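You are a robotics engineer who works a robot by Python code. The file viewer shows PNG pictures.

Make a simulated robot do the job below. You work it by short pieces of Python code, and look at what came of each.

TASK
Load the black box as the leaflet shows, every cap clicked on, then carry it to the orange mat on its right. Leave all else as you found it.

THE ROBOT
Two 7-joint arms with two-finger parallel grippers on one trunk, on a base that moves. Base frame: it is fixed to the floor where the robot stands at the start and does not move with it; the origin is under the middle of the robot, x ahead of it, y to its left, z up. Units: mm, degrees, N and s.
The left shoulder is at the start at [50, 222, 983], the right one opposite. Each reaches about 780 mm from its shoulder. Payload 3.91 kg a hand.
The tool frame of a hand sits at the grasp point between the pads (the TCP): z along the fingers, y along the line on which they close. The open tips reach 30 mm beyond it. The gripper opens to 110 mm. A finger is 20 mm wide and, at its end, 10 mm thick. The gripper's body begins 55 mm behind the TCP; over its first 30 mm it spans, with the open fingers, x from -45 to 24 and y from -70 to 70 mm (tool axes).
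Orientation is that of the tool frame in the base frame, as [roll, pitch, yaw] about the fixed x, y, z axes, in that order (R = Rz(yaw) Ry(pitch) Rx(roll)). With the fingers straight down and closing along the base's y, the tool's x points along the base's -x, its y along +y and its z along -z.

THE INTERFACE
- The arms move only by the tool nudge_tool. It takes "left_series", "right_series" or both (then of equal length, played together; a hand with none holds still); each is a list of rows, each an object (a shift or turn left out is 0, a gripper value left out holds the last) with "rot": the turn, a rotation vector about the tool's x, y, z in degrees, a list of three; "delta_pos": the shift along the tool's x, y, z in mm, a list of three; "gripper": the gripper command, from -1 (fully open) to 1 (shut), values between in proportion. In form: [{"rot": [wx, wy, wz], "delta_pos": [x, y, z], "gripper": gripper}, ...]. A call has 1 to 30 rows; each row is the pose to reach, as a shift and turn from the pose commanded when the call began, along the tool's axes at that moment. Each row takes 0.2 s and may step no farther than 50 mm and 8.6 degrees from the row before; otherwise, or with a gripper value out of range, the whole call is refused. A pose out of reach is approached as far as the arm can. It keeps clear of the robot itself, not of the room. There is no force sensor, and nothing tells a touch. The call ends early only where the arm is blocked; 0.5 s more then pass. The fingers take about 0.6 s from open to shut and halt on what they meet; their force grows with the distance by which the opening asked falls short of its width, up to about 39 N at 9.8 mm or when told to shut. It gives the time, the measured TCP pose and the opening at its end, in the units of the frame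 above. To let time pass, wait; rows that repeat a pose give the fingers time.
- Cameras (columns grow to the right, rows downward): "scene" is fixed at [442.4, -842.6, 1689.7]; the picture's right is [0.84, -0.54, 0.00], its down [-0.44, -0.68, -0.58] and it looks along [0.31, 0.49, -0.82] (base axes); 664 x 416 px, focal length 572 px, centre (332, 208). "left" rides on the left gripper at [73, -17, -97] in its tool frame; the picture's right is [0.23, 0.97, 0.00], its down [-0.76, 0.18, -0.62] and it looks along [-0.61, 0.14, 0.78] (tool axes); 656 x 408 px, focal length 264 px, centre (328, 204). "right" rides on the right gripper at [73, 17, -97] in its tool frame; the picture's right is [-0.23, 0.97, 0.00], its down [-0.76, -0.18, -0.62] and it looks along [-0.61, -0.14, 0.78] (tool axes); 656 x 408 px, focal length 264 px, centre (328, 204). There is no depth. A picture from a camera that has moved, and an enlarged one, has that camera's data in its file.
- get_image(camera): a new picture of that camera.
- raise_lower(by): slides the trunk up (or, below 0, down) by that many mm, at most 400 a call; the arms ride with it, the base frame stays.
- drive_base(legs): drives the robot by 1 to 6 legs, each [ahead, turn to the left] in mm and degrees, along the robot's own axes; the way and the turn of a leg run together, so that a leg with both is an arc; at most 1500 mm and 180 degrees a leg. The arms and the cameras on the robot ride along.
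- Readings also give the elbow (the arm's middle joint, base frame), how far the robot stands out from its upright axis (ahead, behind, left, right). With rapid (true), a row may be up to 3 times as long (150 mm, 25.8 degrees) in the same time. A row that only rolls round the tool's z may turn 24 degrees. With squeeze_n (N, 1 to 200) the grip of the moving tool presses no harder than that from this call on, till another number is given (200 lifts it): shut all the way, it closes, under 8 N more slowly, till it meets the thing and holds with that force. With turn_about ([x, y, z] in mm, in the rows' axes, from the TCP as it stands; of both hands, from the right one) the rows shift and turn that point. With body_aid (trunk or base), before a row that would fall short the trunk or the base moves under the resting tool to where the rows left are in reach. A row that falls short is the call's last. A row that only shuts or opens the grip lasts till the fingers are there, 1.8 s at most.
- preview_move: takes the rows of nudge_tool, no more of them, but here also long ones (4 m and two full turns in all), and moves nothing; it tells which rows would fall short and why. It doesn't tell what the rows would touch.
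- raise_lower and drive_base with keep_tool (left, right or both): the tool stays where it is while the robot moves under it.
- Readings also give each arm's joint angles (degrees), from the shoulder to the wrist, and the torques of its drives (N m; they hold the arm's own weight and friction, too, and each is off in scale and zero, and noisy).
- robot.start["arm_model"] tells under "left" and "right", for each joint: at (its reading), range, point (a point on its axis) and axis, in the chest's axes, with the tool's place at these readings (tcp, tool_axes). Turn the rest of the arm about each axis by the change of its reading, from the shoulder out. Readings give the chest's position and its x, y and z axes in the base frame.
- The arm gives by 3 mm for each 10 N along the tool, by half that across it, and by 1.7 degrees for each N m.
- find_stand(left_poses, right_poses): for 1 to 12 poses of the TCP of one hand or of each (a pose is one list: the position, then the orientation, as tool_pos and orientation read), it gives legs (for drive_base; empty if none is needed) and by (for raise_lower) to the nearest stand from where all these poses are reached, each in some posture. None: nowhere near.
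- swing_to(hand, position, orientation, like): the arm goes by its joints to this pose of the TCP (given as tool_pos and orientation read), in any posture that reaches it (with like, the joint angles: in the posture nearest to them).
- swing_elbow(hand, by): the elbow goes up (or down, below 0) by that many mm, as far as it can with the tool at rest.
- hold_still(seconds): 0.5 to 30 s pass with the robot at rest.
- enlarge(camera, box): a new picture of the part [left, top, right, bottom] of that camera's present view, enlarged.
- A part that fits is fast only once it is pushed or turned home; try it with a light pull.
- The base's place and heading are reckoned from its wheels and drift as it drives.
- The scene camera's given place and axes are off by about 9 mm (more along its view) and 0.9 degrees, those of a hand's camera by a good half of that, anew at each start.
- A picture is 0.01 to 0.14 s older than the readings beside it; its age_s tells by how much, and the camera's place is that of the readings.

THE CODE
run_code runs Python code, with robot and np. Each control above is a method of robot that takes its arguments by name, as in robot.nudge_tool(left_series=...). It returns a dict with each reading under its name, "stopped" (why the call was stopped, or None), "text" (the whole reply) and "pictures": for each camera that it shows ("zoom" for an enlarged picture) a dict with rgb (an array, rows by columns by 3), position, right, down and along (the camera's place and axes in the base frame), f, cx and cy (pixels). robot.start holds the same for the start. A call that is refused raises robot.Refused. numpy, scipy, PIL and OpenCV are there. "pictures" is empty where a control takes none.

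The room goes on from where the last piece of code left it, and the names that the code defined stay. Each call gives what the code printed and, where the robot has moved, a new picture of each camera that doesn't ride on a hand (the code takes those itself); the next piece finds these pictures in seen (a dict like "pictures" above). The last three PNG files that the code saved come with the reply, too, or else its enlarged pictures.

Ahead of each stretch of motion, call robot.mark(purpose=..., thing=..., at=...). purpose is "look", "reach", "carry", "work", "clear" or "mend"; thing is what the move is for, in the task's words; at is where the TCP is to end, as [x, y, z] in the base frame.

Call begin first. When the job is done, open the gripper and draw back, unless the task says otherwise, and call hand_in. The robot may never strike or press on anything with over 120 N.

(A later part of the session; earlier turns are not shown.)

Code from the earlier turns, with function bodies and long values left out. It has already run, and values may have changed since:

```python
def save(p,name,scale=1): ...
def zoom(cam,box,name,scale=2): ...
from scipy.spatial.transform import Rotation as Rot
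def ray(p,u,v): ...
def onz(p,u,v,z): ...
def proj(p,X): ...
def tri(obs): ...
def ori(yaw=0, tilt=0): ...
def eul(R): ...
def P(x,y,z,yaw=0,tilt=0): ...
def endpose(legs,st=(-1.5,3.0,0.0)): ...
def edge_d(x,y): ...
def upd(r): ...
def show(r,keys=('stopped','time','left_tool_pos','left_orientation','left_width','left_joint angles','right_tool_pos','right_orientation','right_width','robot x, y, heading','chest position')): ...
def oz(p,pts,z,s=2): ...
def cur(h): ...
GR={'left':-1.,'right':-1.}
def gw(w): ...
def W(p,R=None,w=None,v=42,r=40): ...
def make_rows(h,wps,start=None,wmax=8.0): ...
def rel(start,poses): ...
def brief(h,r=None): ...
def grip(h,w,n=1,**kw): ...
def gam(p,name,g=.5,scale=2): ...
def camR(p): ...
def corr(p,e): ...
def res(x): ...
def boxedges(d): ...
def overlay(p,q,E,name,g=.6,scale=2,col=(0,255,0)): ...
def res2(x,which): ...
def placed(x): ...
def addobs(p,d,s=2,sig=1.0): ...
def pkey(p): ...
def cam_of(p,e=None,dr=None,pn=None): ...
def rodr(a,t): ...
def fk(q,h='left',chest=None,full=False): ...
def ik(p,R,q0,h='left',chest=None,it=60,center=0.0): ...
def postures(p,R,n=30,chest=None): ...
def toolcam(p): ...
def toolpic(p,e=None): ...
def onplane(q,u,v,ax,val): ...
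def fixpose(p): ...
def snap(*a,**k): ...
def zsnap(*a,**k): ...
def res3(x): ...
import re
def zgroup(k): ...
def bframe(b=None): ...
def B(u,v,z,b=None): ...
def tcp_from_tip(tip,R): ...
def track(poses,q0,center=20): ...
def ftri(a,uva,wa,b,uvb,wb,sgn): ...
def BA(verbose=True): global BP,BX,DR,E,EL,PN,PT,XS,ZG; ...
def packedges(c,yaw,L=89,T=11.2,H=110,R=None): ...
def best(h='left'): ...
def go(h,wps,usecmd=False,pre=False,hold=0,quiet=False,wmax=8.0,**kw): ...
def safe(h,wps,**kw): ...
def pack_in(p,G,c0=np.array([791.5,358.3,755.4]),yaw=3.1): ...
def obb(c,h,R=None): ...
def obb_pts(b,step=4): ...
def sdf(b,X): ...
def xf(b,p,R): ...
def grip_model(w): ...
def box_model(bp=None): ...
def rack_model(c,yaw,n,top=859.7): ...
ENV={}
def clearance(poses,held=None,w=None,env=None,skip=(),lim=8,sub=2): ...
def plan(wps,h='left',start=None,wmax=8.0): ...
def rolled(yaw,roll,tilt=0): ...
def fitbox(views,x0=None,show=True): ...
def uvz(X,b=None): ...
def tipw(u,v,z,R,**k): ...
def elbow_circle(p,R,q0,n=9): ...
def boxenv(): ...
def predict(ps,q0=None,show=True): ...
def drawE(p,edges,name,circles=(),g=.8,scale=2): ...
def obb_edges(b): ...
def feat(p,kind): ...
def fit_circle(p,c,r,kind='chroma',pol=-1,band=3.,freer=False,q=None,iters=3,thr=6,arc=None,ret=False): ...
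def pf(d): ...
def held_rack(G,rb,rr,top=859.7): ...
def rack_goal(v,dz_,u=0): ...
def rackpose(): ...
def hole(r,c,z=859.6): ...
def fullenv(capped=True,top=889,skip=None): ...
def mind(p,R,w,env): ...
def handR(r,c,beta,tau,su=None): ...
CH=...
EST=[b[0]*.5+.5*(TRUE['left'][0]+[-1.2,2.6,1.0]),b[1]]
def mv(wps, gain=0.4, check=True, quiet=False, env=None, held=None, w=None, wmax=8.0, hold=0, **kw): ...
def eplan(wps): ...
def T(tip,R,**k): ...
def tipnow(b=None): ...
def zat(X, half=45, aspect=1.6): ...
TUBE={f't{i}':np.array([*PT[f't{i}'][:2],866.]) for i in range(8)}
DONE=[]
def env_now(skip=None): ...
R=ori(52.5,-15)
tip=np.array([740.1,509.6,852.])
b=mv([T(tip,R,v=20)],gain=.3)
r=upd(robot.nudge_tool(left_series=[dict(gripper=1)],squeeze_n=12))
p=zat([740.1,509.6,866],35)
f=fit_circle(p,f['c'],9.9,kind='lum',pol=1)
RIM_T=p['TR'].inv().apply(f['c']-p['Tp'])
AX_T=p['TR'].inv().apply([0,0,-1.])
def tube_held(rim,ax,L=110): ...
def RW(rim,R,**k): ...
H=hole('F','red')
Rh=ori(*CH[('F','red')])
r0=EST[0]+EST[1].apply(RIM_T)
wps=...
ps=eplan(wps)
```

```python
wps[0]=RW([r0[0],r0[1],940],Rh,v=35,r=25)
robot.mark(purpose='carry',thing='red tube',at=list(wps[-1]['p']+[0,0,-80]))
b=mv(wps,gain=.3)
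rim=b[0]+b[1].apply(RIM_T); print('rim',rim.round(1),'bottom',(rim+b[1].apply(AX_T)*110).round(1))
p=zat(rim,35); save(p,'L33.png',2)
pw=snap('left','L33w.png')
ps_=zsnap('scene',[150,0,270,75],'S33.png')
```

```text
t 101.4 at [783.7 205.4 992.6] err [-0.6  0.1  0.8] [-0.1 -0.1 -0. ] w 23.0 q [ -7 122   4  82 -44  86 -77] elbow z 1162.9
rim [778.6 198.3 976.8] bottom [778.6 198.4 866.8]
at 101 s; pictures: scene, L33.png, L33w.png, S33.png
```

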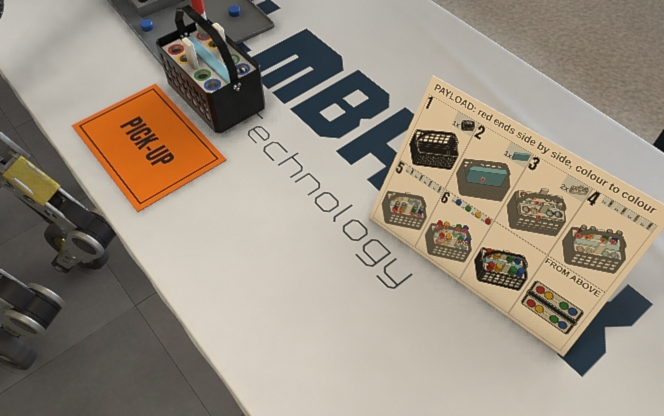

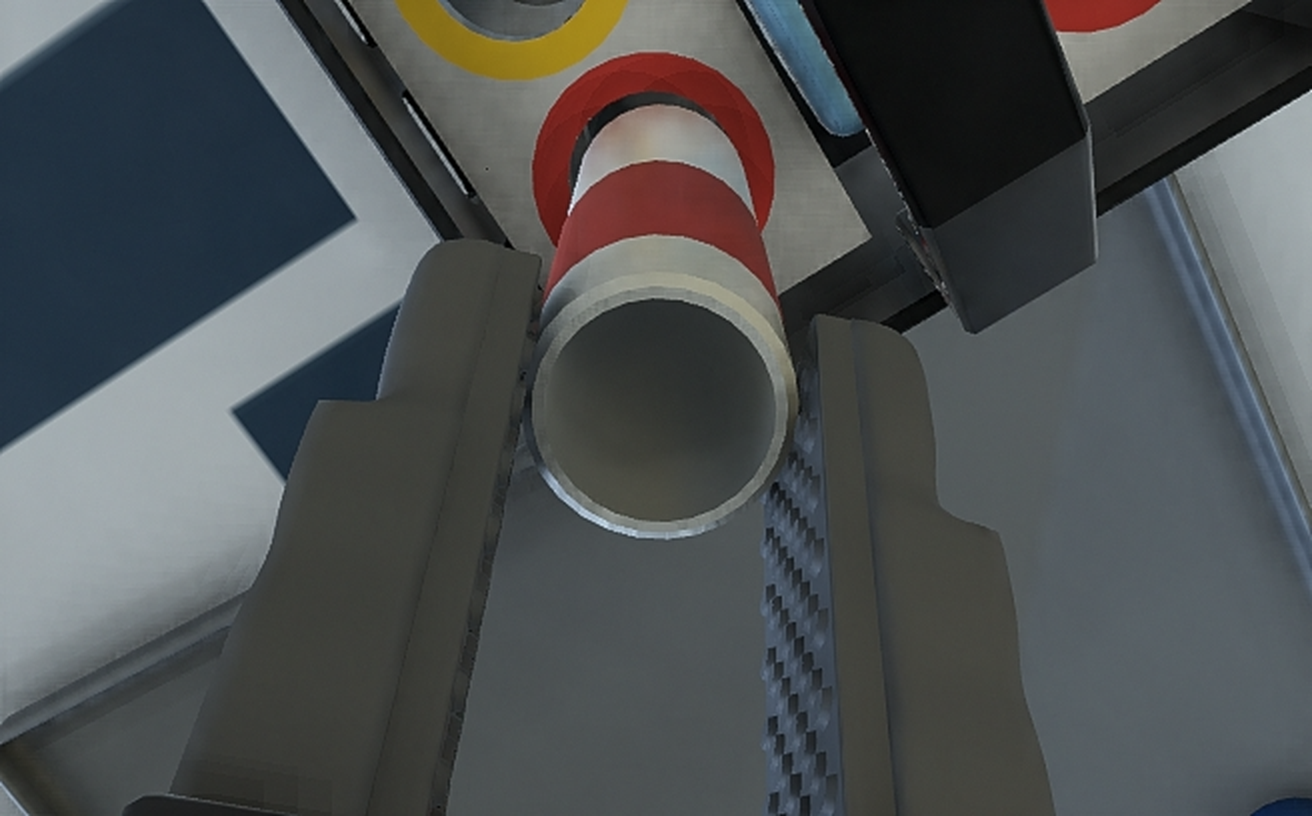

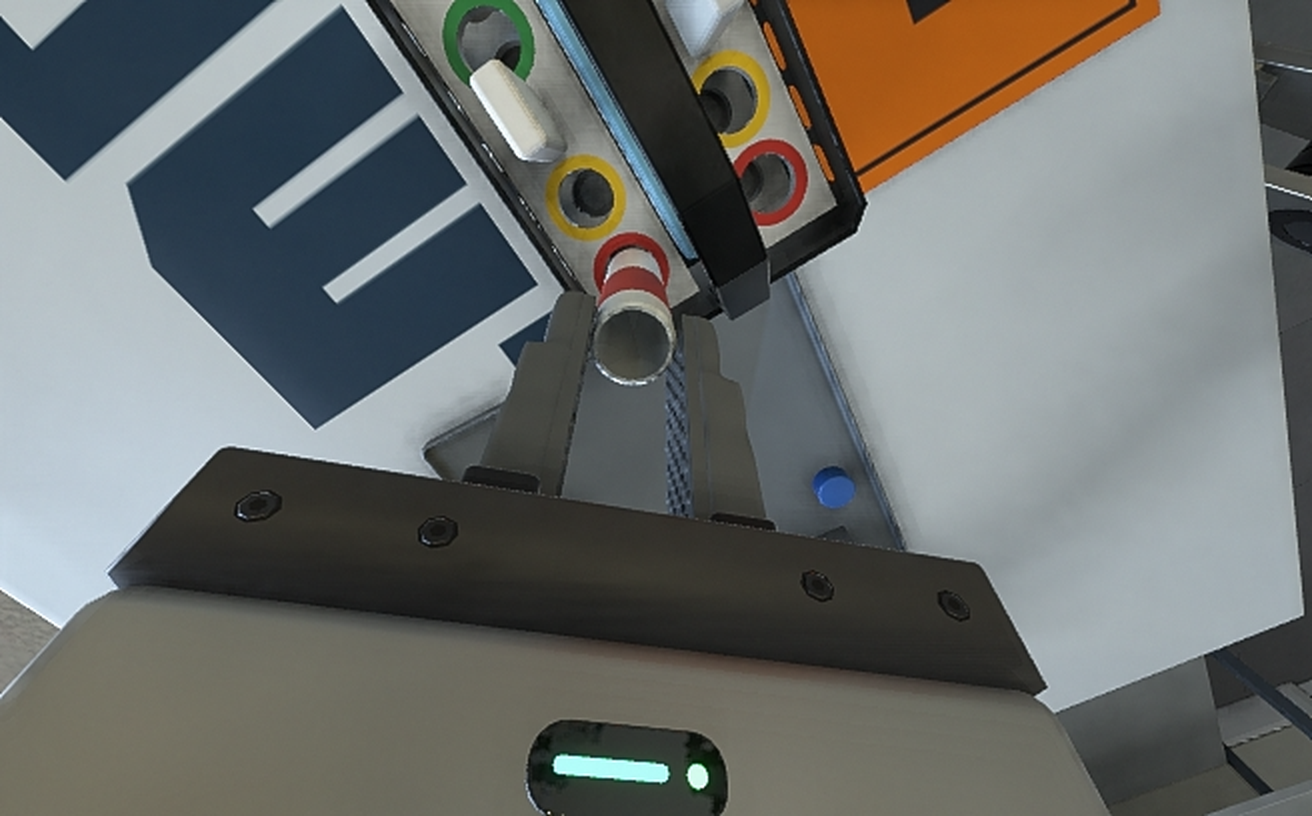

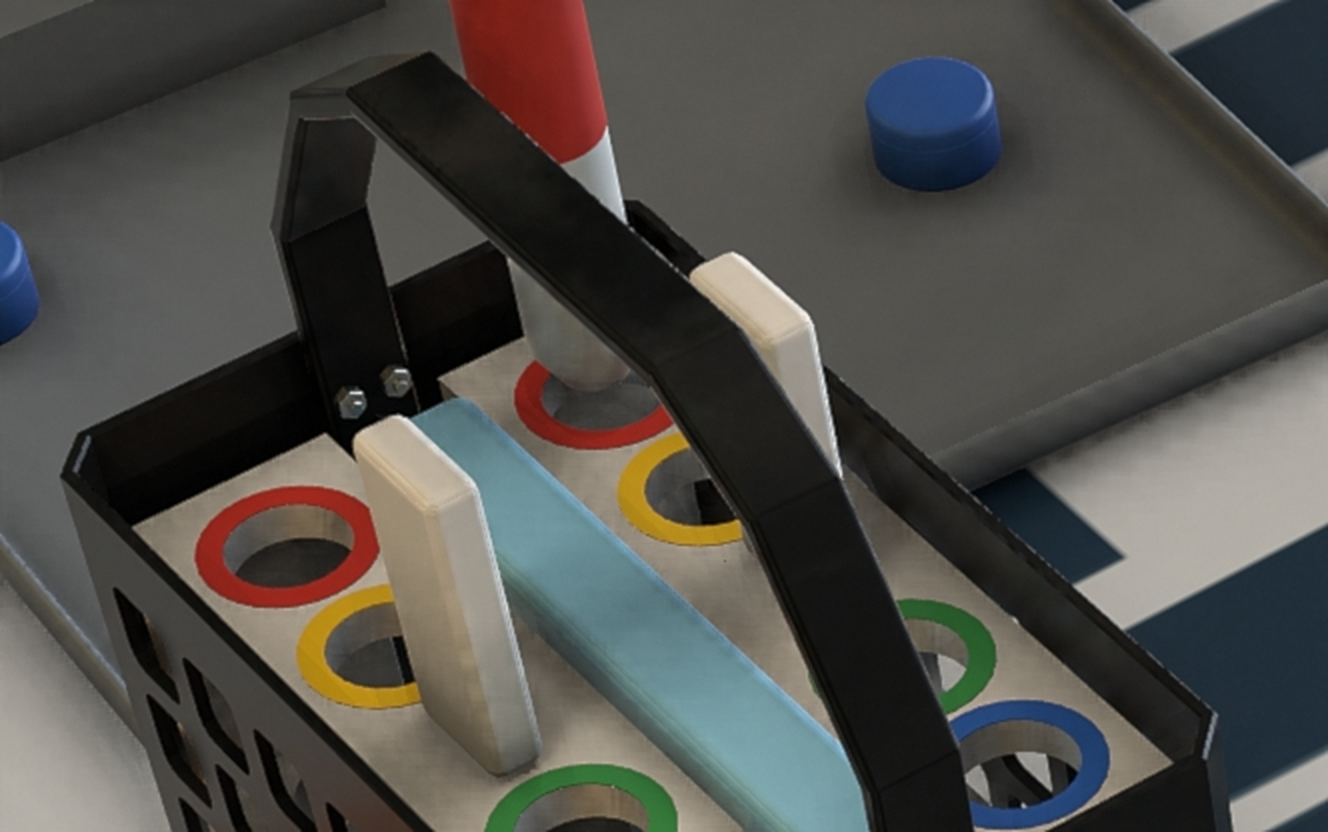

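```python
fr=fit_circle(p,H,18); print('ring',fr)
fy=fit_circle(pw,hole('F','yellow'),18); print('yellow',fy,hole('F','yellow'))
ft=fit_circle(p,rim,9.9,kind='lum',pol=1,freer=True); print('rim',ft,rim)
# band edges (arc on the camera's side)
q=cam_of(p); ang=np.degrees(np.arctan2(*(q['position']-rim)[[1,0]])); print('cam az',ang,q['position'])
for dz,pol in ((22,1),(62,-1)):
    for zz in (-4,0,4):
        print(dz+zz,fit_circle(p,rim-[0,0,dz+zz],11.5,kind='chroma',pol=-pol*-1,arc=(ang-65,ang+65),freer=True,band=4))
p5=zat(rim-[0,0,80],28)
drawE(p5,[],'L34.png',circles=[(fr['c'],18),(fr['c'],12.7),(rim-[0,0,98],11.5),(rim-[0,0,22],11.5),(rim-[0,0,62],11.5)])
```

```text
ring {'c': array([779.02890157, 199.43447767, 859.6       ]), 'r': 18, 'n': 61, 'rms': 0.06930863843875008}
yellow {'c': array([783.33198106, 161.74204382, 859.6       ]), 'r': 18, 'n': 89, 'rms': 0.16919729466127503} [783.3213254  160.48311502 859.6       ]
rim {'c': array([778.73123596, 198.43456156, 976.77122244]), 'r': np.float64(9.929787634926782), 'n': 65, 'rms': 0.05892893606428068} [778.61898774 198.32960355 976.77122244]
cam az -114.32310337130396 [ 760.47878563  158.19666495 1114.7321514 ]
18 {'c': array([778.98625232, 199.33439844, 958.77122244]), 'r': np.float64(12.408337681551831), 'n': 56, 'rms': 0.039729112256855624}
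22 {'c': array([779.43852071, 200.36763456, 954.77122244]), 'r': np.float64(12.700751902950914), 'n': 56, 'rms': 0.03718035689767975}
26 {'c': array([779.92494565, 201.45228685, 950.77122244]), 'r': np.float64(13.049089349485813), 'n': 56, 'rms': 0.04195668167371829}
58 {'c': array([778.30226438, 199.06417893, 918.77122244]), 'r': np.float64(11.866485549155161), 'n': 57, 'rms': 0.056002975345901054}
62 {'c': array([778.68540329, 199.92792313, 914.77122244]), 'r': np.float64(12.136908681979286), 'n': 57, 'rms': 0.05621553175582941}
66 {'c': array([779.05871707, 200.77625345, 910.77122244]), 'r': np.float64(12.39639947765963), 'n': 57, 'rms': 0.057560867122173516}
at 101 s; pictures: L34.png
```

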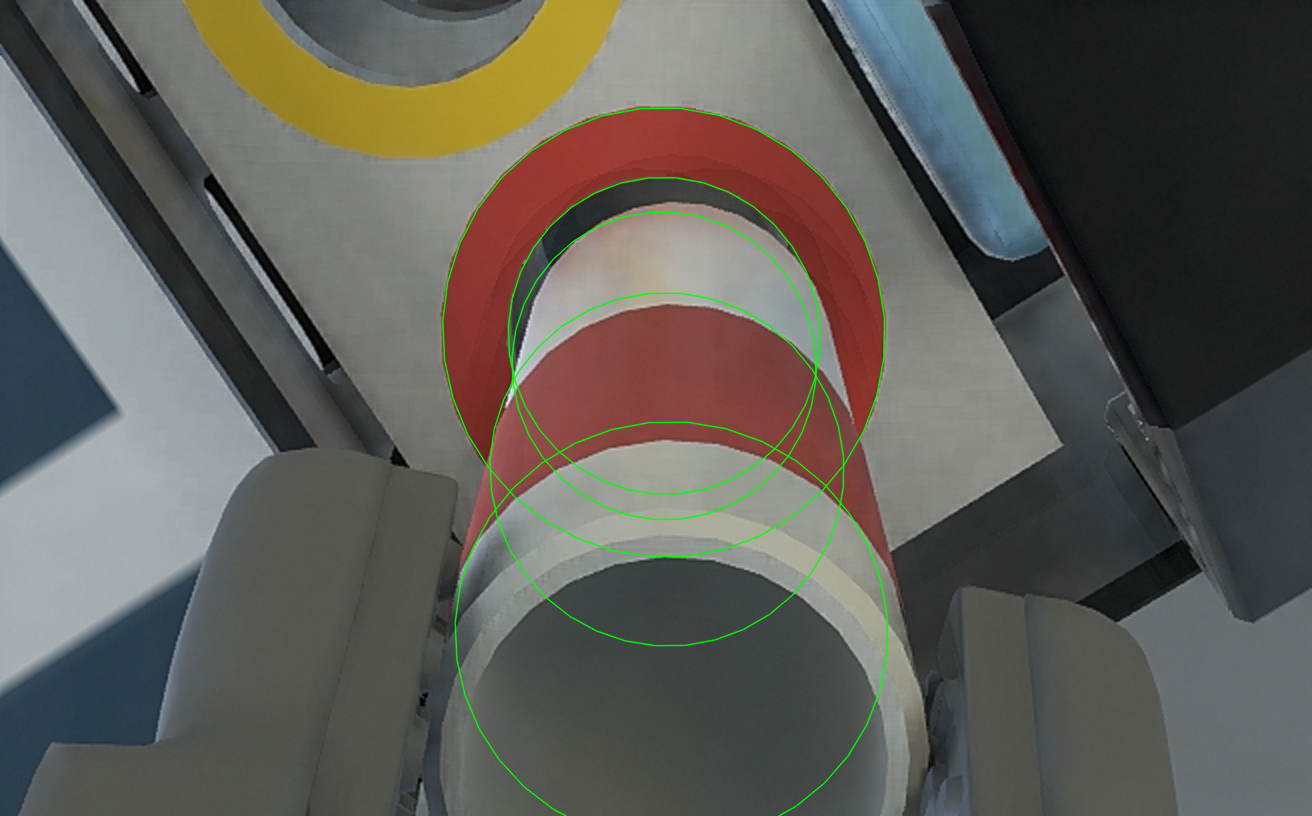

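```python
import io,contextlib
def minclear(tip,R,w,env,held=None,lim=8):
    with contextlib.redirect_stdout(io.StringIO()):
        wz=clearance([(tcp_from_tip(tip,R),R,gw(w))],held,w,env=env,lim=lim)
    return sorted([(v[0],k) for k,v in wz.items()])[:3]
for key in CH:
    Rk=ori(*CH[key]); e=fullenv(capped=False,top=887,skip=key); Hk=hole(*key)
    off=Rk.apply([0,0,30])-Rk.apply([4.3*np.sign(-CH[key][1]),0,17.5])
    print(key,off.round(1))
    for z in (883,879,875,872):
        print('   ',z,minclear([Hk[0]+off[0],Hk[1]+off[1],z],Rk,30,e))
```

```text
('F', 'red') [  0.6   0.7 -13.2]
    883 [(5.1, ('fin+', 'handle1')), (5.9, ('tip-', 'side1')), (7.0, ('tip-', 'tubeFyellow30'))]
    879 [(1.9, ('tip-', 'side1')), (5.6, ('fin+', 'handle1')), (7.0, ('tip-', 'tubeFyellow30'))]
    875 [(0.3, ('tip-', 'side1')), (6.2, ('fin+', 'handle1')), (7.0, ('tip-', 'tubeFyellow30'))]
    872 [(-0.3, ('tip-', 'side1')), (6.6, ('fin+', 'handle1')), (6.8, ('tip+', 'end-1'))]
('F', 'yellow') [  0.3   0.4 -13.2]
    883 [(2.0, ('tip-', 'rackFtab')), (4.5, ('tip+', 'tubeFred30')), (4.5, ('tip+', 'tubeFred90'))]
    879 [(1.6, ('tip-', 'side1')), (2.0, ('tip-', 'rackFtab')), (3.4, ('tip+', 'tubeFred30'))]
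    875 [(0.3, ('tip-', 'side1')), (2.0, ('tip-', 'rackFtab')), (2.5, ('tip+', 'tubeFred60'))]
    872 [(-0.3, ('tip-', 'side1')), (1.6, ('tip+', 'tubeFred60')), (1.6, ('tip+', 'tubeFred90'))]
('F', 'green') [  1.   -0.9 -13.1]
    883 [(2.6, ('tip-', 'rackFtab')), (3.7, ('tip+', 'tubeFblue120')), (3.9, ('tip+', 'tubeFblue150'))]
    879 [(2.2, ('tip-', 'side1')), (2.6, ('tip-', 'rackFtab')), (2.8, ('tip+', 'tubeFblue120'))]
    875 [(-0.4, ('tip-', 'side1')), (1.8, ('tip+', 'tubeFblue120')), (1.9, ('tip+', 'tubeFblue150'))]
    872 [(-0.9, ('tip-', 'side1')), (0.1, ('rail', 'handle4')), (1.1, ('tip+', 'tubeFblue120'))]
('F', 'blue') [  0.6   0.7 -13.2]
    883 [(3.8, ('tip+', 'tubeFgreen60')), (3.9, ('tip+', 'tubeFgreen90')), (4.0, ('rail', 'handle3'))]
    879 [(0.4, ('rail', 'handle3')), (1.9, ('tip-', 'side1')), (2.6, ('tip+', 'tubeFgreen60'))]
    875 [(-2.3, ('rail', 'handle3')), (0.2, ('tip-', 'side1')), (1.7, ('tip+', 'tubeFgreen60'))]
    872 [(-2.7, ('rail', 'handle3')), (-0.3, ('tip-', 'side1')), (0.9, ('tip+', 'tubeFgreen60'))]
('N', 'red') [ -0.5   0.4 -13.2]
    883 [(4.6, ('fin-', 'handle1')), (5.9, ('tip+', 'side-1')), (6.2, ('tip+', 'tubeNyellow120'))]
    879 [(2.2, ('tip+', 'side-1')), (5.1, ('fin-', 'handle1')), (6.2, ('tip+', 'tubeNyellow120'))]
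    875 [(1.1, ('tip+', 'side-1')), (5.7, ('fin-', 'handle1')), (6.2, ('tip+', 'tubeNyellow120'))]
    872 [(0.6, ('tip+', 'side-1')), (6.2, ('fin-', 'handle1')), (6.2, ('tip+', 'tubeNyellow120'))]
('N', 'yellow') [ -0.3   0.3 -13.2]
    883 [(2.1, ('tip+', 'rackNtab')), (4.2, ('tip-', 'tubeNred120')), (4.3, ('tip-', 'tubeNred150'))]
    879 [(1.9, ('tip+', 'side-1')), (2.1, ('tip+', 'rackNtab')), (3.0, ('tip-', 'tubeNred120'))]
    875 [(0.7, ('tip+', 'side-1')), (2.1, ('tip+', 'rackNtab')), (2.1, ('tip-', 'tubeNred120'))]
    872 [(0.3, ('tip+', 'side-1')), (1.2, ('tip-', 'tubeNred120')), (1.4, ('tip-', 'tubeNred150'))]
('N', 'green') [ -0.4  -0.6 -13.2]
    883 [(2.2, ('tip+', 'rackNtab')), (4.5, ('tip-', 'tubeNblue30')), (4.5, ('tip-', 'tubeNblue60'))]
    879 [(2.0, ('tip+', 'side-1')), (2.2, ('tip+', 'rackNtab')), (3.3, ('tip-', 'tubeNblue90'))]
    875 [(0.7, ('tip+', 'side-1')), (2.2, ('tip+', 'rackNtab')), (2.4, ('tip-', 'tubeNblue90'))]
    872 [(0.4, ('tip+', 'side-1')), (1.6, ('tip-', 'tubeNblue90')), (1.7, ('tip-', 'tubeNblue60'))]
('N', 'blue') [ -0.7   0.6 -13.2]
    883 [(3.4, ('tip-', 'tubeNgreen150')), (3.5, ('tip-', 'tubeNgreen120')), (3.7, ('rail', 'handle3'))]
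    879 [(0.4, ('rail', 'handle3')), (2.2, ('tip+', 'side-1')), (2.2, ('tip-', 'tubeNgreen150'))]
    875 [(-2.8, ('rail', 'handle3')), (1.0, ('tip+', 'side-1')), (1.2, ('tip-', 'tubeNgreen150'))]
    872 [(-2.7, ('rail', 'handle3')), (0.4, ('tip-', 'tubeNgreen150')), (0.5, ('tip+', 'side-1'))]
at 101 s; pictures: none, as the robot has not moved
```

```python
rE=EST[0]+EST[1].apply(RIM_T); print(rE)
tx,ty=779.2,199.1
wps=[RW([tx,ty,960],Rh,v=12,r=0),RW([tx,ty,894],Rh,v=22)]
robot.mark(purpose='carry',thing='red tube',at=list(wps[-1]['p']))
b=mv(wps,gain=.2)
rim=b[0]+b[1].apply(RIM_T); print('rim',rim.round(1))
p=zat(rim,35); ft=fit_circle(p,rim,9.9,kind='lum',pol=1,freer=True); print('rim',ft); save(p,'L35.png',2)
pw=snap('left')
for k in [('F','yellow'),('N','red'),('N','yellow')]: print(k,fit_circle(pw,hole(*k),18),hole(*k))
ps_=zsnap('scene',[150,0,270,75],'S35.png')
```

```text
[778.99169326 198.27642332 976.23135566]
t 103.0 at [784.  203.5 912. ] err [-0.3 -2.6  2.1] [-0.2 -0.2 -0.1] w 23.0 q [-10 116   0  89 -49  76 -76] elbow z 1136.2
rim [778.9 196.4 896.1]
rim {'c': array([779.03231602, 196.56445761, 896.14906846]), 'r': np.float64(9.918939332307096), 'n': 62, 'rms': 0.055198513419143315}
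('F', 'yellow') {'c': array([782.60250273, 159.76284857, 859.6       ]), 'r': 18, 'n': 90, 'rms': 0.13965422731584073} [783.3213254  160.48311502 859.6       ]
('N', 'red') {'c': array([706.60671528, 189.42396005, 859.6       ]), 'r': 18, 'n': 34, 'rms': 0.11253433523104134} [705.55378193 189.62533839 859.6       ]
('N', 'yellow') {'c': array([711.01686279, 151.78460972, 859.6       ]), 'r': 18, 'n': 23, 'rms': 0.11445468917111533} [709.72368575 151.85482209 859.6       ]
at 103 s; pictures: scene, L35.png, S35.png
```

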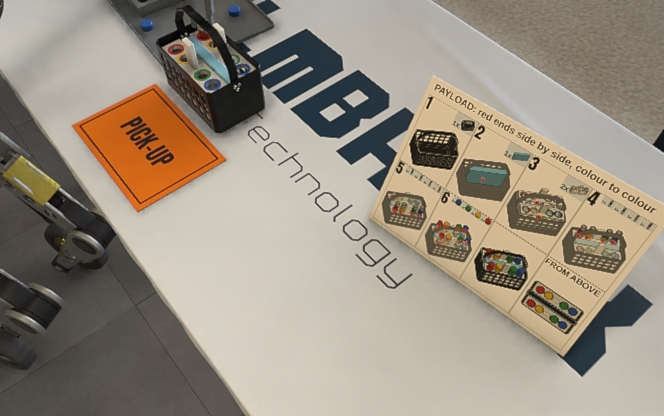

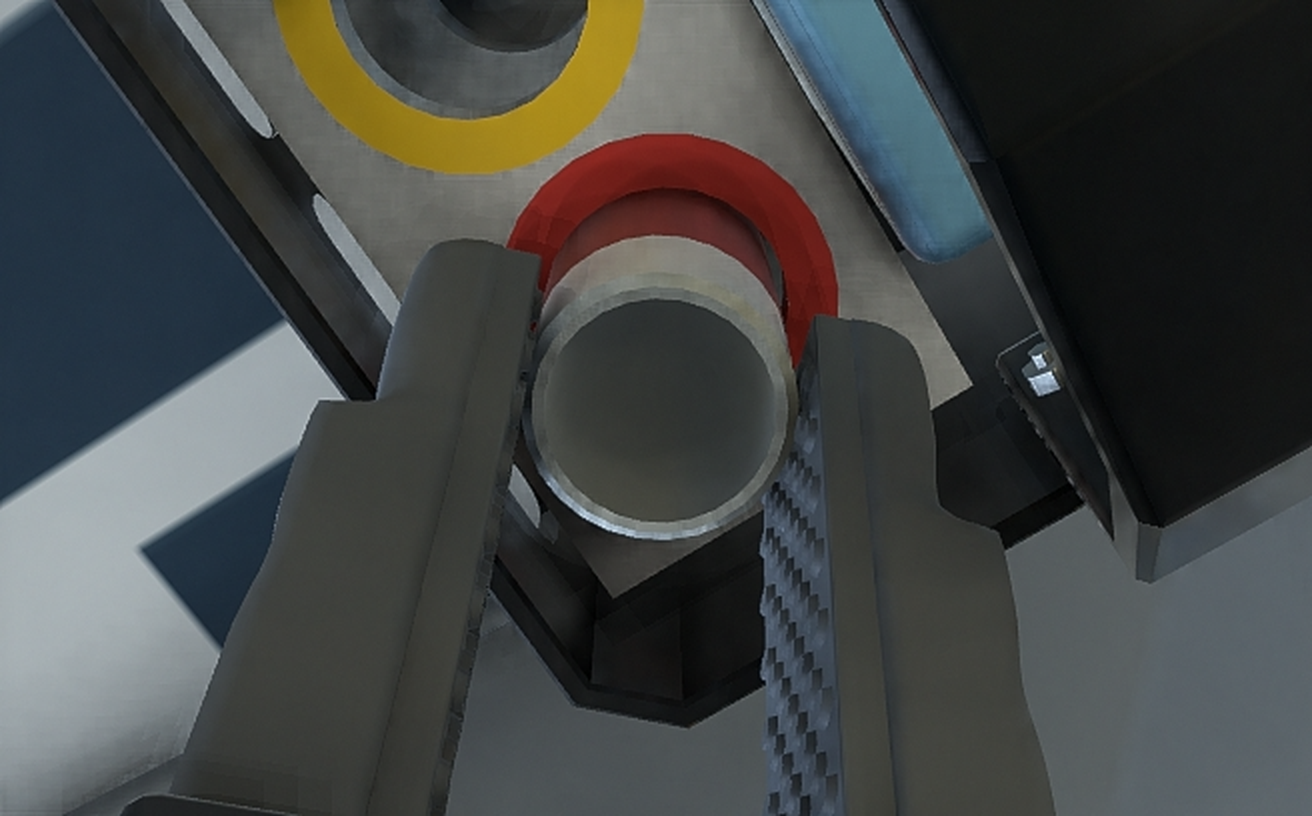

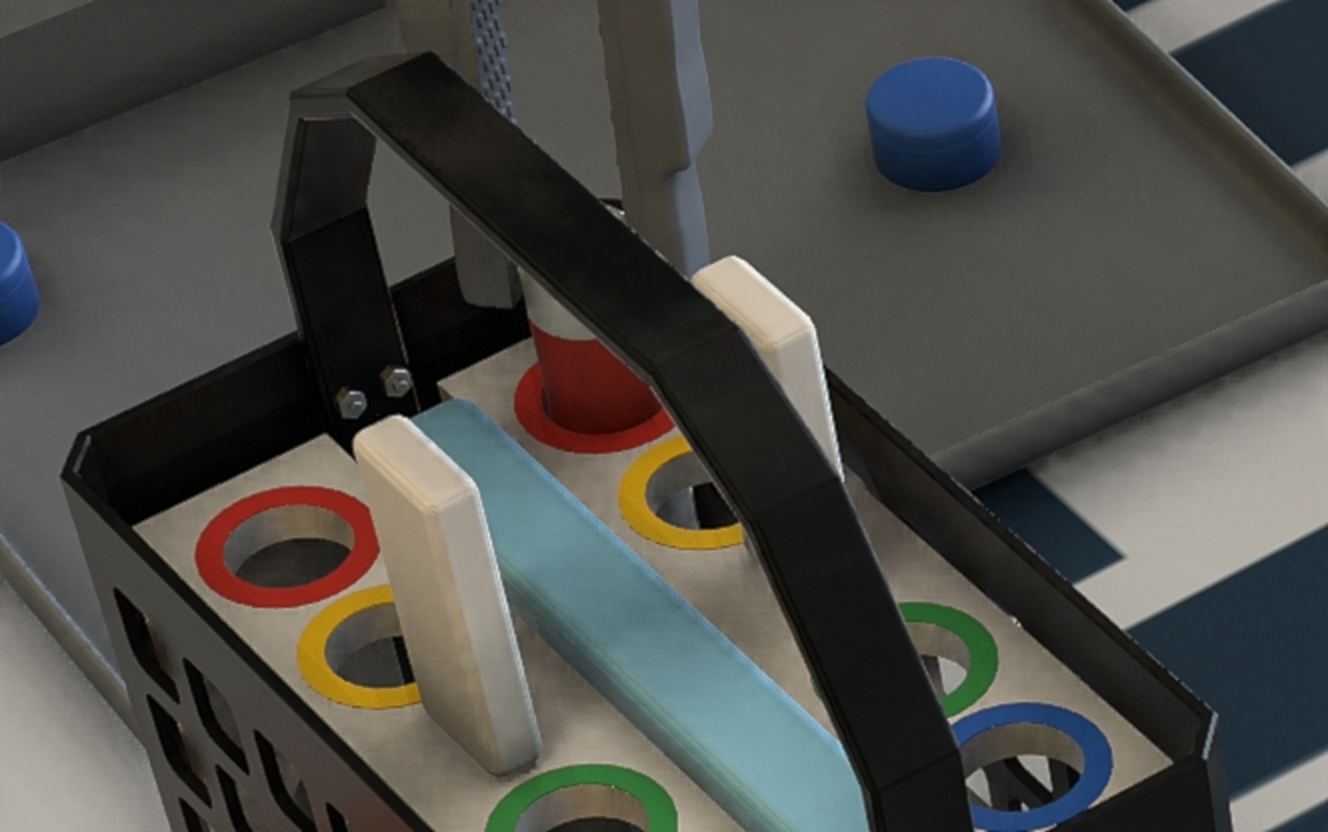

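```python
robot.mark(purpose='clear',thing='red tube',at=list(EST[0]))
grip('left',30,2,squeeze_n=200)
p=zat(rim-[0,0,10],35); save(p,'L36.png',2)
def rim3(p,c,r=9.9,band=3.):
    # rim with known radius: height from the apparent size
    q=cam_of(p); f=fit_circle(p,c,r,kind='lum',pol=1,freer=True,band=band,q=q)
    if f is None: return None
    X=q['position']+(f['c']-q['position'])*9.92/f['r']
    return X,f
for z in (890,885,880,875):
    print(z,rim3(p,[779,197.5,z]))
ps_=zsnap('scene',[150,0,270,75],'S36.png')
```

```text
grip left w 30.2 pos [784.1, 203.6, 910.8] None
890 (array([778.71253221, 197.3923293 , 896.03184738]), {'c': array([779.45803666, 199.21741178, 890.        ]), 'r': np.float64(10.359233668473237), 'n': 87, 'rms': 0.05925574037053542})
885 (array([778.70835145, 197.37844354, 896.07240699]), {'c': array([780.07691008, 200.72853904, 885.        ]), 'r': np.float64(10.726522787056723), 'n': 88, 'rms': 0.05485565569999989})
880 (array([778.69605832, 197.35954638, 896.13282943]), {'c': array([780.68951753, 202.24066315, 880.        ]), 'r': np.float64(11.095649518072259), 'n': 89, 'rms': 0.0580270089541802})
875 (array([778.68717385, 197.35166252, 896.155418  ]), {'c': array([781.30030401, 203.75224057, 875.        ]), 'r': np.float64(11.461917049698767), 'n': 89, 'rms': 0.04941151973898554})
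at 104 s; pictures: scene, L36.png, S36.png
```

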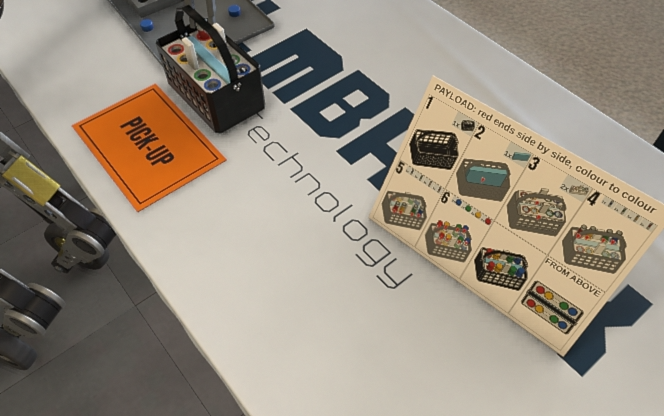

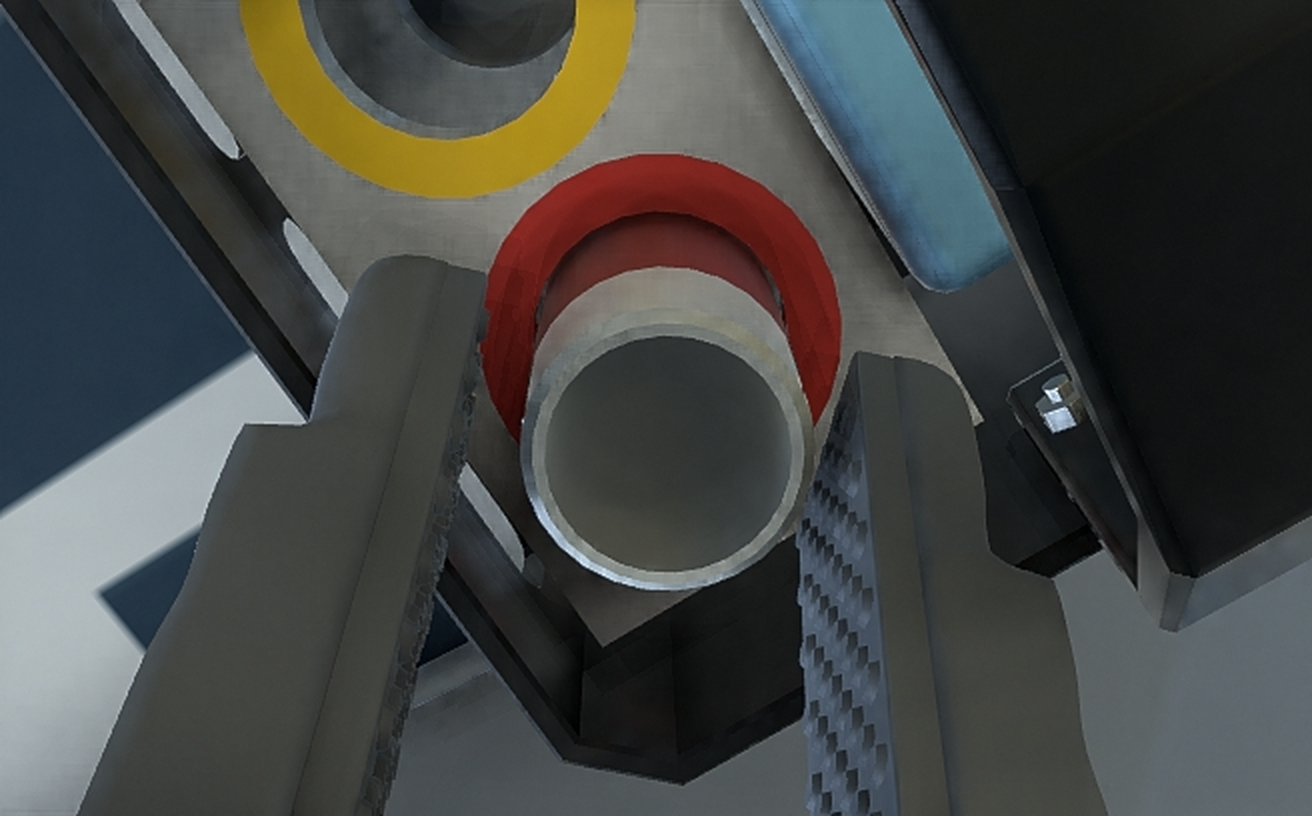

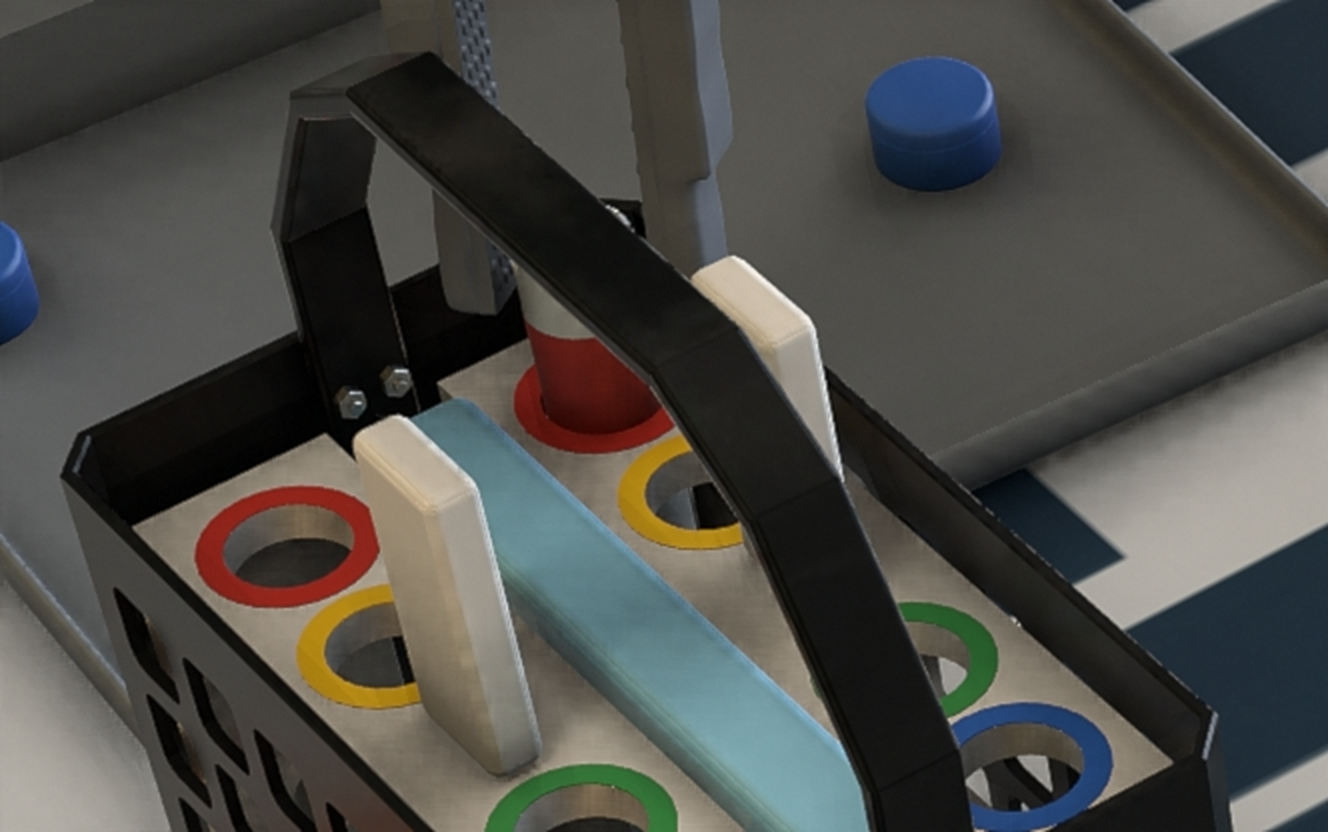

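```python
p=zat(hole('F','yellow',830),26)
im=(255*(p['rgb']/255.)**.55).astype(np.uint8); save(dict(p,rgb=im),'L37.png',2)
pl=zsnap('scene',[555,215,635,280],'S37.png')
pl=zsnap('scene',[465,235,545,300],'S38.png')
import os; print(sorted(os.listdir('.')))
```

```text
['.link', '.mark', '.new', '.shown', 'L30.png', 'L31.png', 'L32.png', 'L33.png', 'L33w.png', 'L34.png', 'L35.png', 'L36.png', 'L37.png', 'S30.png', 'S30w.png', 'S33.png', 'S35.png', 'S36.png', 'S37.png', 'S38.png', 'a.png', 'b.png', 'c.png', 'l.png', 'leaf.png', 'now.json', 'pics', 'printed.txt', 'r.png', 's.png']
at 104 s; pictures: L37.png, S37.png, S38.png
```

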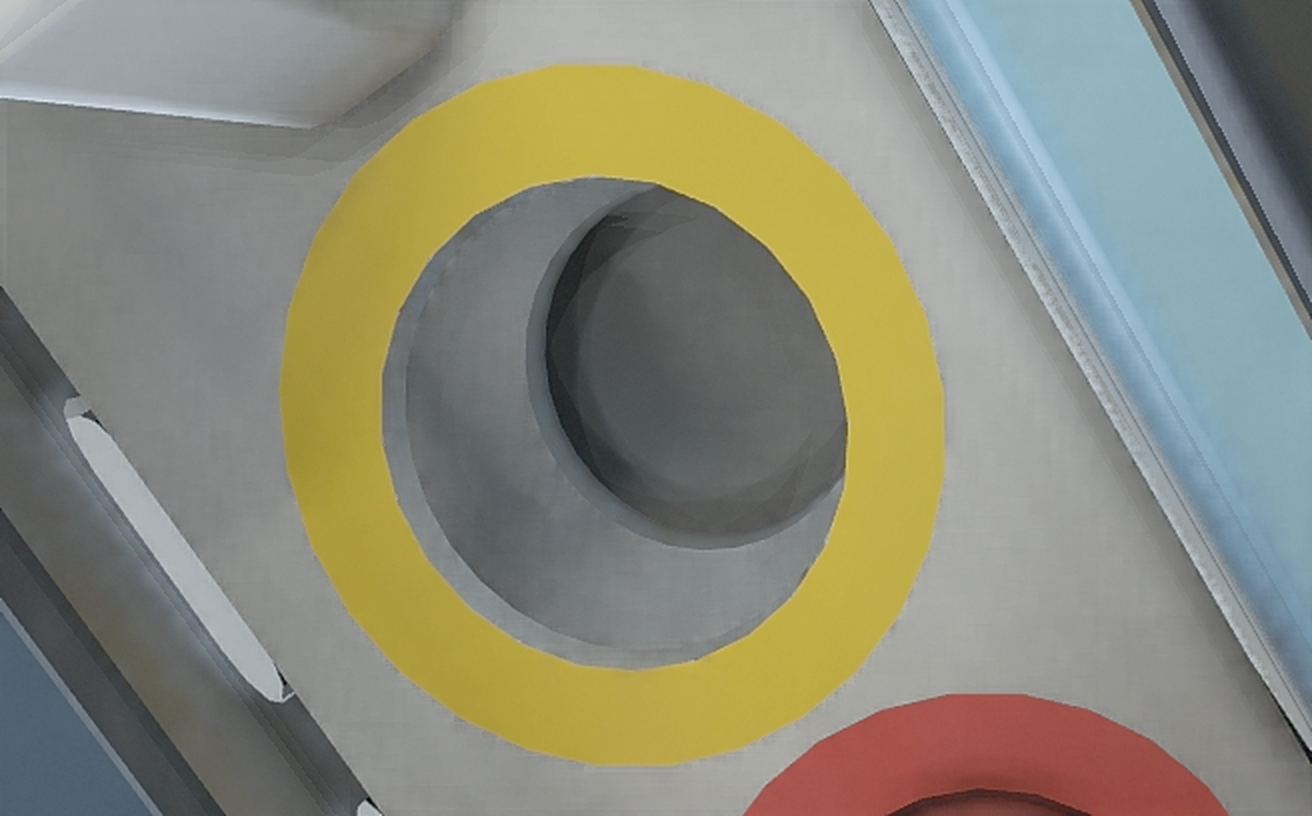

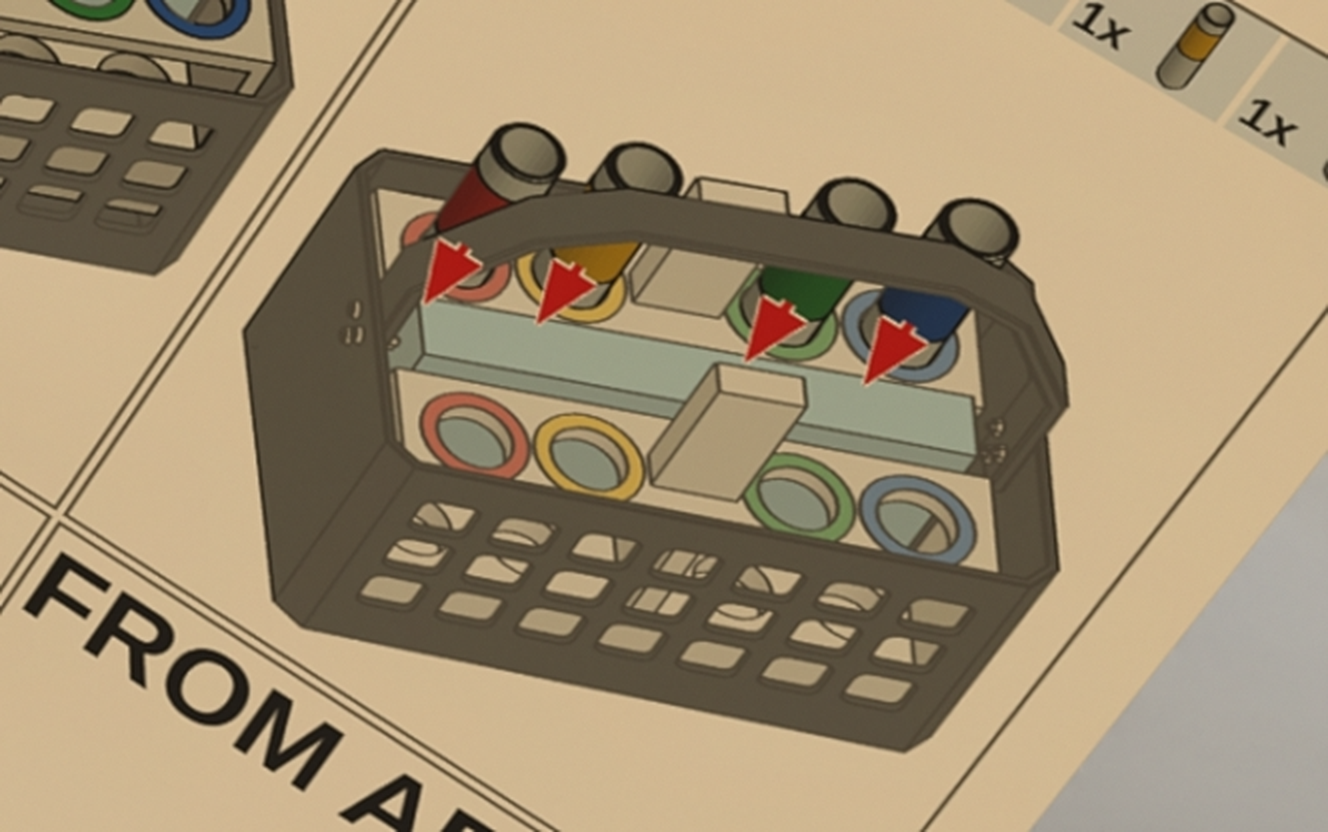

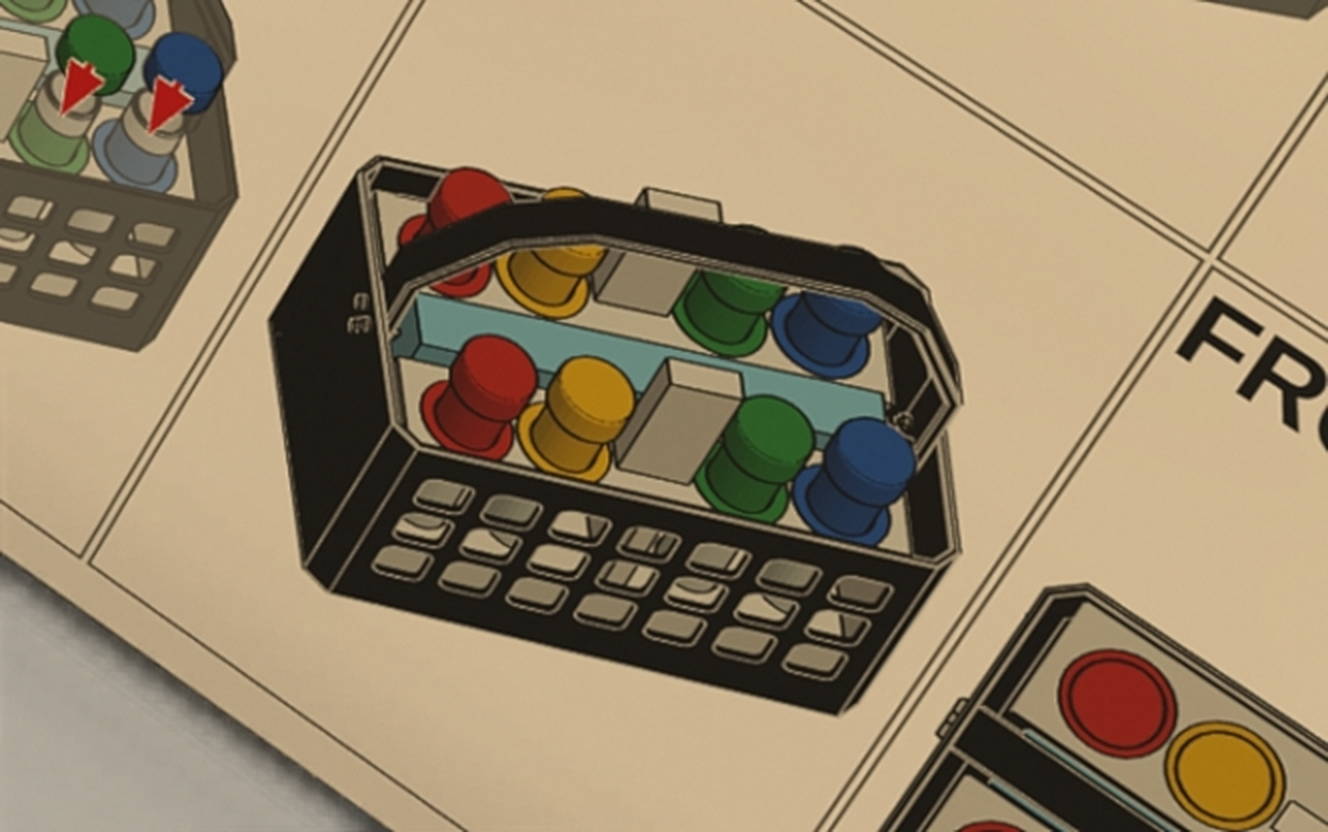

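```python
DONE.append(('F','red')); TUBE.pop('t0'); SEAT=896.0
CAPPED=[]
def tubes_env(lst,capped=()):
    e={}
    for (r,c) in lst:
        for a in range(0,180,30):
            e[f'tube{r}{c}{a}']=obb(hole(r,c,(896.5+860)/2),[11.6,3.1,(896.5-860)/2],Rot.from_euler('z',a,degrees=True))
            if (r,c) in capped: e[f'cap{r}{c}{a}']=obb(hole(r,c,891.5),[14.1,3.8,9],Rot.from_euler('z',a,degrees=True))
    return e
def base_env():
    return {k:v for k,v in fullenv().items() if not k.startswith('tube')}
def env_now(skip=None):
    e=base_env(); e.update(tubes_env([k for k in DONE if k!=skip],CAPPED))
    for k,c in TUBE.items():
        if k!=skip:
            for a in (0,45): e[f'{k}_{a}']=obb([c[0],c[1],811],[10.5,10.5,55],Rot.from_euler('z',a,degrees=True))
    e['stand']=obb([774,581,770],[60,98,15],Rot.from_euler('z',3,degrees=True)); e['tray']=ENV['tray']
    return e
order=[('F','red'),('F','yellow'),('F','green'),('F','blue'),('N','green'),('N','blue'),('N','red'),('N','yellow')]
import time
t0=time.time()
for i,key in enumerate(order[1:],1):
    e=base_env(); e.update(tubes_env(order[:i])); Hk=hole(*key); y0,t0_=CH[key]
    res=[]
    for dy in (-10,-5,0,5,10):
        for tl in (t0_*.5,t0_):
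            Rk=ori(y0+dy,tl); m=minclear([Hk[0],Hk[1],884],Rk,30,e); res.append((m[0][0] if m else 8,y0+dy,tl,m[0][1] if m else None))
    print(key,CH[key],[r for r in res if r[1]==y0 and r[2]==t0_],sorted(res,key=lambda r:-r[0])[:3])
print(time.time()-t0)
```

```text
('F', 'yellow') (55, -17) [(1.6, 55, -17, ('tip-', 'rackFtab'))] [(4.4, 65, -17, ('tip-', 'rackFtab')), (3.4, 60, -17, ('tip-', 'rackFtab')), (1.9, 60, -8.5, ('car+', 'handle2'))]
('F', 'green') (138, 13) [(1.3, 138, 13, ('tip-', 'rackFtab'))] [(3.6, 128, 13, ('car+', 'handle4')), (3.1, 133, 13, ('tip-', 'rackFtab')), (1.3, 138, 13, ('tip-', 'rackFtab'))]
('F', 'blue') (53, -15) [(2.6, 53, -15, ('tip+', 'tubeFgreen60'))] [(3.3, 53, -7.5, ('car+', 'handle3')), (3.1, 58, -15, ('rail', 'handle3')), (2.6, 53, -15, ('tip+', 'tubeFgreen60'))]
('N', 'green') (55, 16) [(1.6, 55, 16, ('tip+', 'rackNtab'))] [(4.4, 65, 16, ('tip+', 'rackNtab')), (3.4, 60, 16, ('tip+', 'rackNtab')), (1.6, 55, 16, ('tip+', 'rackNtab'))]
('N', 'blue') (139.5, -15) [(2.2, 139.5, -15, ('tip-', 'tubeNgreen120'))] [(2.6, 134.5, -15, ('rail', 'handle3')), (2.4, 139.5, -7.5, ('car-', 'handle4')), (2.4, 144.5, -7.5, ('tip-', 'tubeNgreen120'))]
('N', 'red') (140.5, -16) [(4.1, 140.5, -16, ('fin-', 'handle1'))] [(7.7, 150.5, -16, ('fin-', 'handle1')), (5.7, 145.5, -16, ('fin-', 'handle1')), (4.5, 150.5, -8.0, ('fin-', 'handle1'))]
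('N', 'yellow') (137.3, -17) [(1.7, 137.3, -17, ('tip+', 'rackNtab'))] [(4.5, 127.30000000000001, -17, ('tip+', 'rackNtab')), (3.5, 132.3, -17, ('tip+', 'rackNtab')), (1.7, 137.3, -17, ('tip+', 'rackNtab'))]
2.6050148010253906
at 104 s; pictures: none, as the robot has not moved
```

```python
_GP={}
def gpts(w):
    if w not in _GP:
        m=grip_model(w); _GP[w]=np.concatenate([obb_pts(m[k],2.0 if k[:3] in('tip','fin','car') else 3) for k in m if k not in('wrist','house','brk')])
    return _GP[w]
BE={k:v for k,v in base_env().items() if re.match('handle|side|end|rack.tab',k)}
def fastclear(tip,R,w,tubes,capped,det=False):
    X=R.apply(gpts(w))+tcp_from_tip(tip,R); X=X[X[:,2]<975]; out={}
    for k,o in BE.items(): out[k]=sdf(o,X).min()
    Xl=X[X[:,2]<915]
    for k in tubes:
        c=hole(*k); d=np.linalg.norm(Xl[:,:2]-c[:2],axis=1); rr,top=(14.6,900.5) if k in capped else (12,896.5)
        a=d-rr; b_=Xl[:,2]-top; out[k]=np.where((a>0)&(b_>0),np.hypot(a,b_),np.maximum(a,b_)).min()
    if det: return [(k,round(v,1)) for k,v in sorted(out.items(),key=lambda kv:kv[1])[:4]]
    return min(out.values())
def optim(key,w,z,tubes,capped,y0,t0_,tmax=16):
    Hk=hole(*key); best_=None
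    for yaw in np.arange(y0-24,y0+25,3):
        for tl in np.sign(t0_)*np.array([0,5,10,tmax]):
            Rk=ori(yaw,tl); xd=np.array([np.cos(np.radians(yaw)),np.sin(np.radians(yaw)),0])
            for xo in (-2,0,2):
                tip=np.array([Hk[0],Hk[1],z])+xd*(xo+(896-z)/2*np.tan(np.radians(tl)))
                c=fastclear(tip,Rk,w,tubes,capped)-.02*abs(tl)-.1*abs(xo)
                if best_ is None or c>best_[0]: best_=(c,yaw,tl,xo,tip)
    c,yaw,tl,xo,tip=best_
    print(key,'yaw',yaw,'tilt',tl,'xo',xo,fastclear(tip,ori(yaw,tl),w,tubes,capped,True))
    return best_
t0=time.time()
for i,key in enumerate(order[1:],1): optim(key,30,884,order[:i],[],*CH[key])
print(time.time()-t0)
```

```text
('F', 'yellow') yaw 67 tilt -16 xo 2 [('handle2', np.float64(4.8)), ('rackFtab', np.float64(5.2)), (('F', 'red'), np.float64(6.7)), ('side1', np.float64(6.7))]
('F', 'green') yaw 126 tilt 16 xo -2 [('handle4', np.float64(5.0)), ('rackFtab', np.float64(5.1)), ('handle3', np.float64(6.2)), ('side1', np.float64(6.7))]
('F', 'blue') yaw 53 tilt -10 xo 0 [(('F', 'green'), np.float64(4.4)), ('handle3', np.float64(4.7)), ('handle4', np.float64(4.8)), ('side1', np.float64(7.9))]
('N', 'green') yaw 64 tilt 16 xo -2 [('rackNtab', np.float64(4.4)), ('handle4', np.float64(5.1)), ('side-1', np.float64(6.7)), ('handle3', np.float64(7.3))]
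('N', 'blue') yaw 145.5 tilt -10 xo -2 [(('N', 'green'), np.float64(4.0)), ('handle3', np.float64(4.5)), ('handle4', np.float64(4.7)), ('side-1', np.float64(9.3))]
('N', 'red') yaw 164.5 tilt -10 xo 0 [('handle1', np.float64(10.1)), ('end-1', np.float64(10.3)), ('handle0', np.float64(11.6)), ('side-1', np.float64(11.9))]
('N', 'yellow') yaw 128.3 tilt -16 xo 2 [('rackNtab', np.float64(4.5)), ('handle2', np.float64(5.0)), (('N', 'red'), np.float64(5.8)), ('side-1', np.float64(6.7))]
17.15754723548889
at 104 s; pictures: none, as the robot has not moved
```

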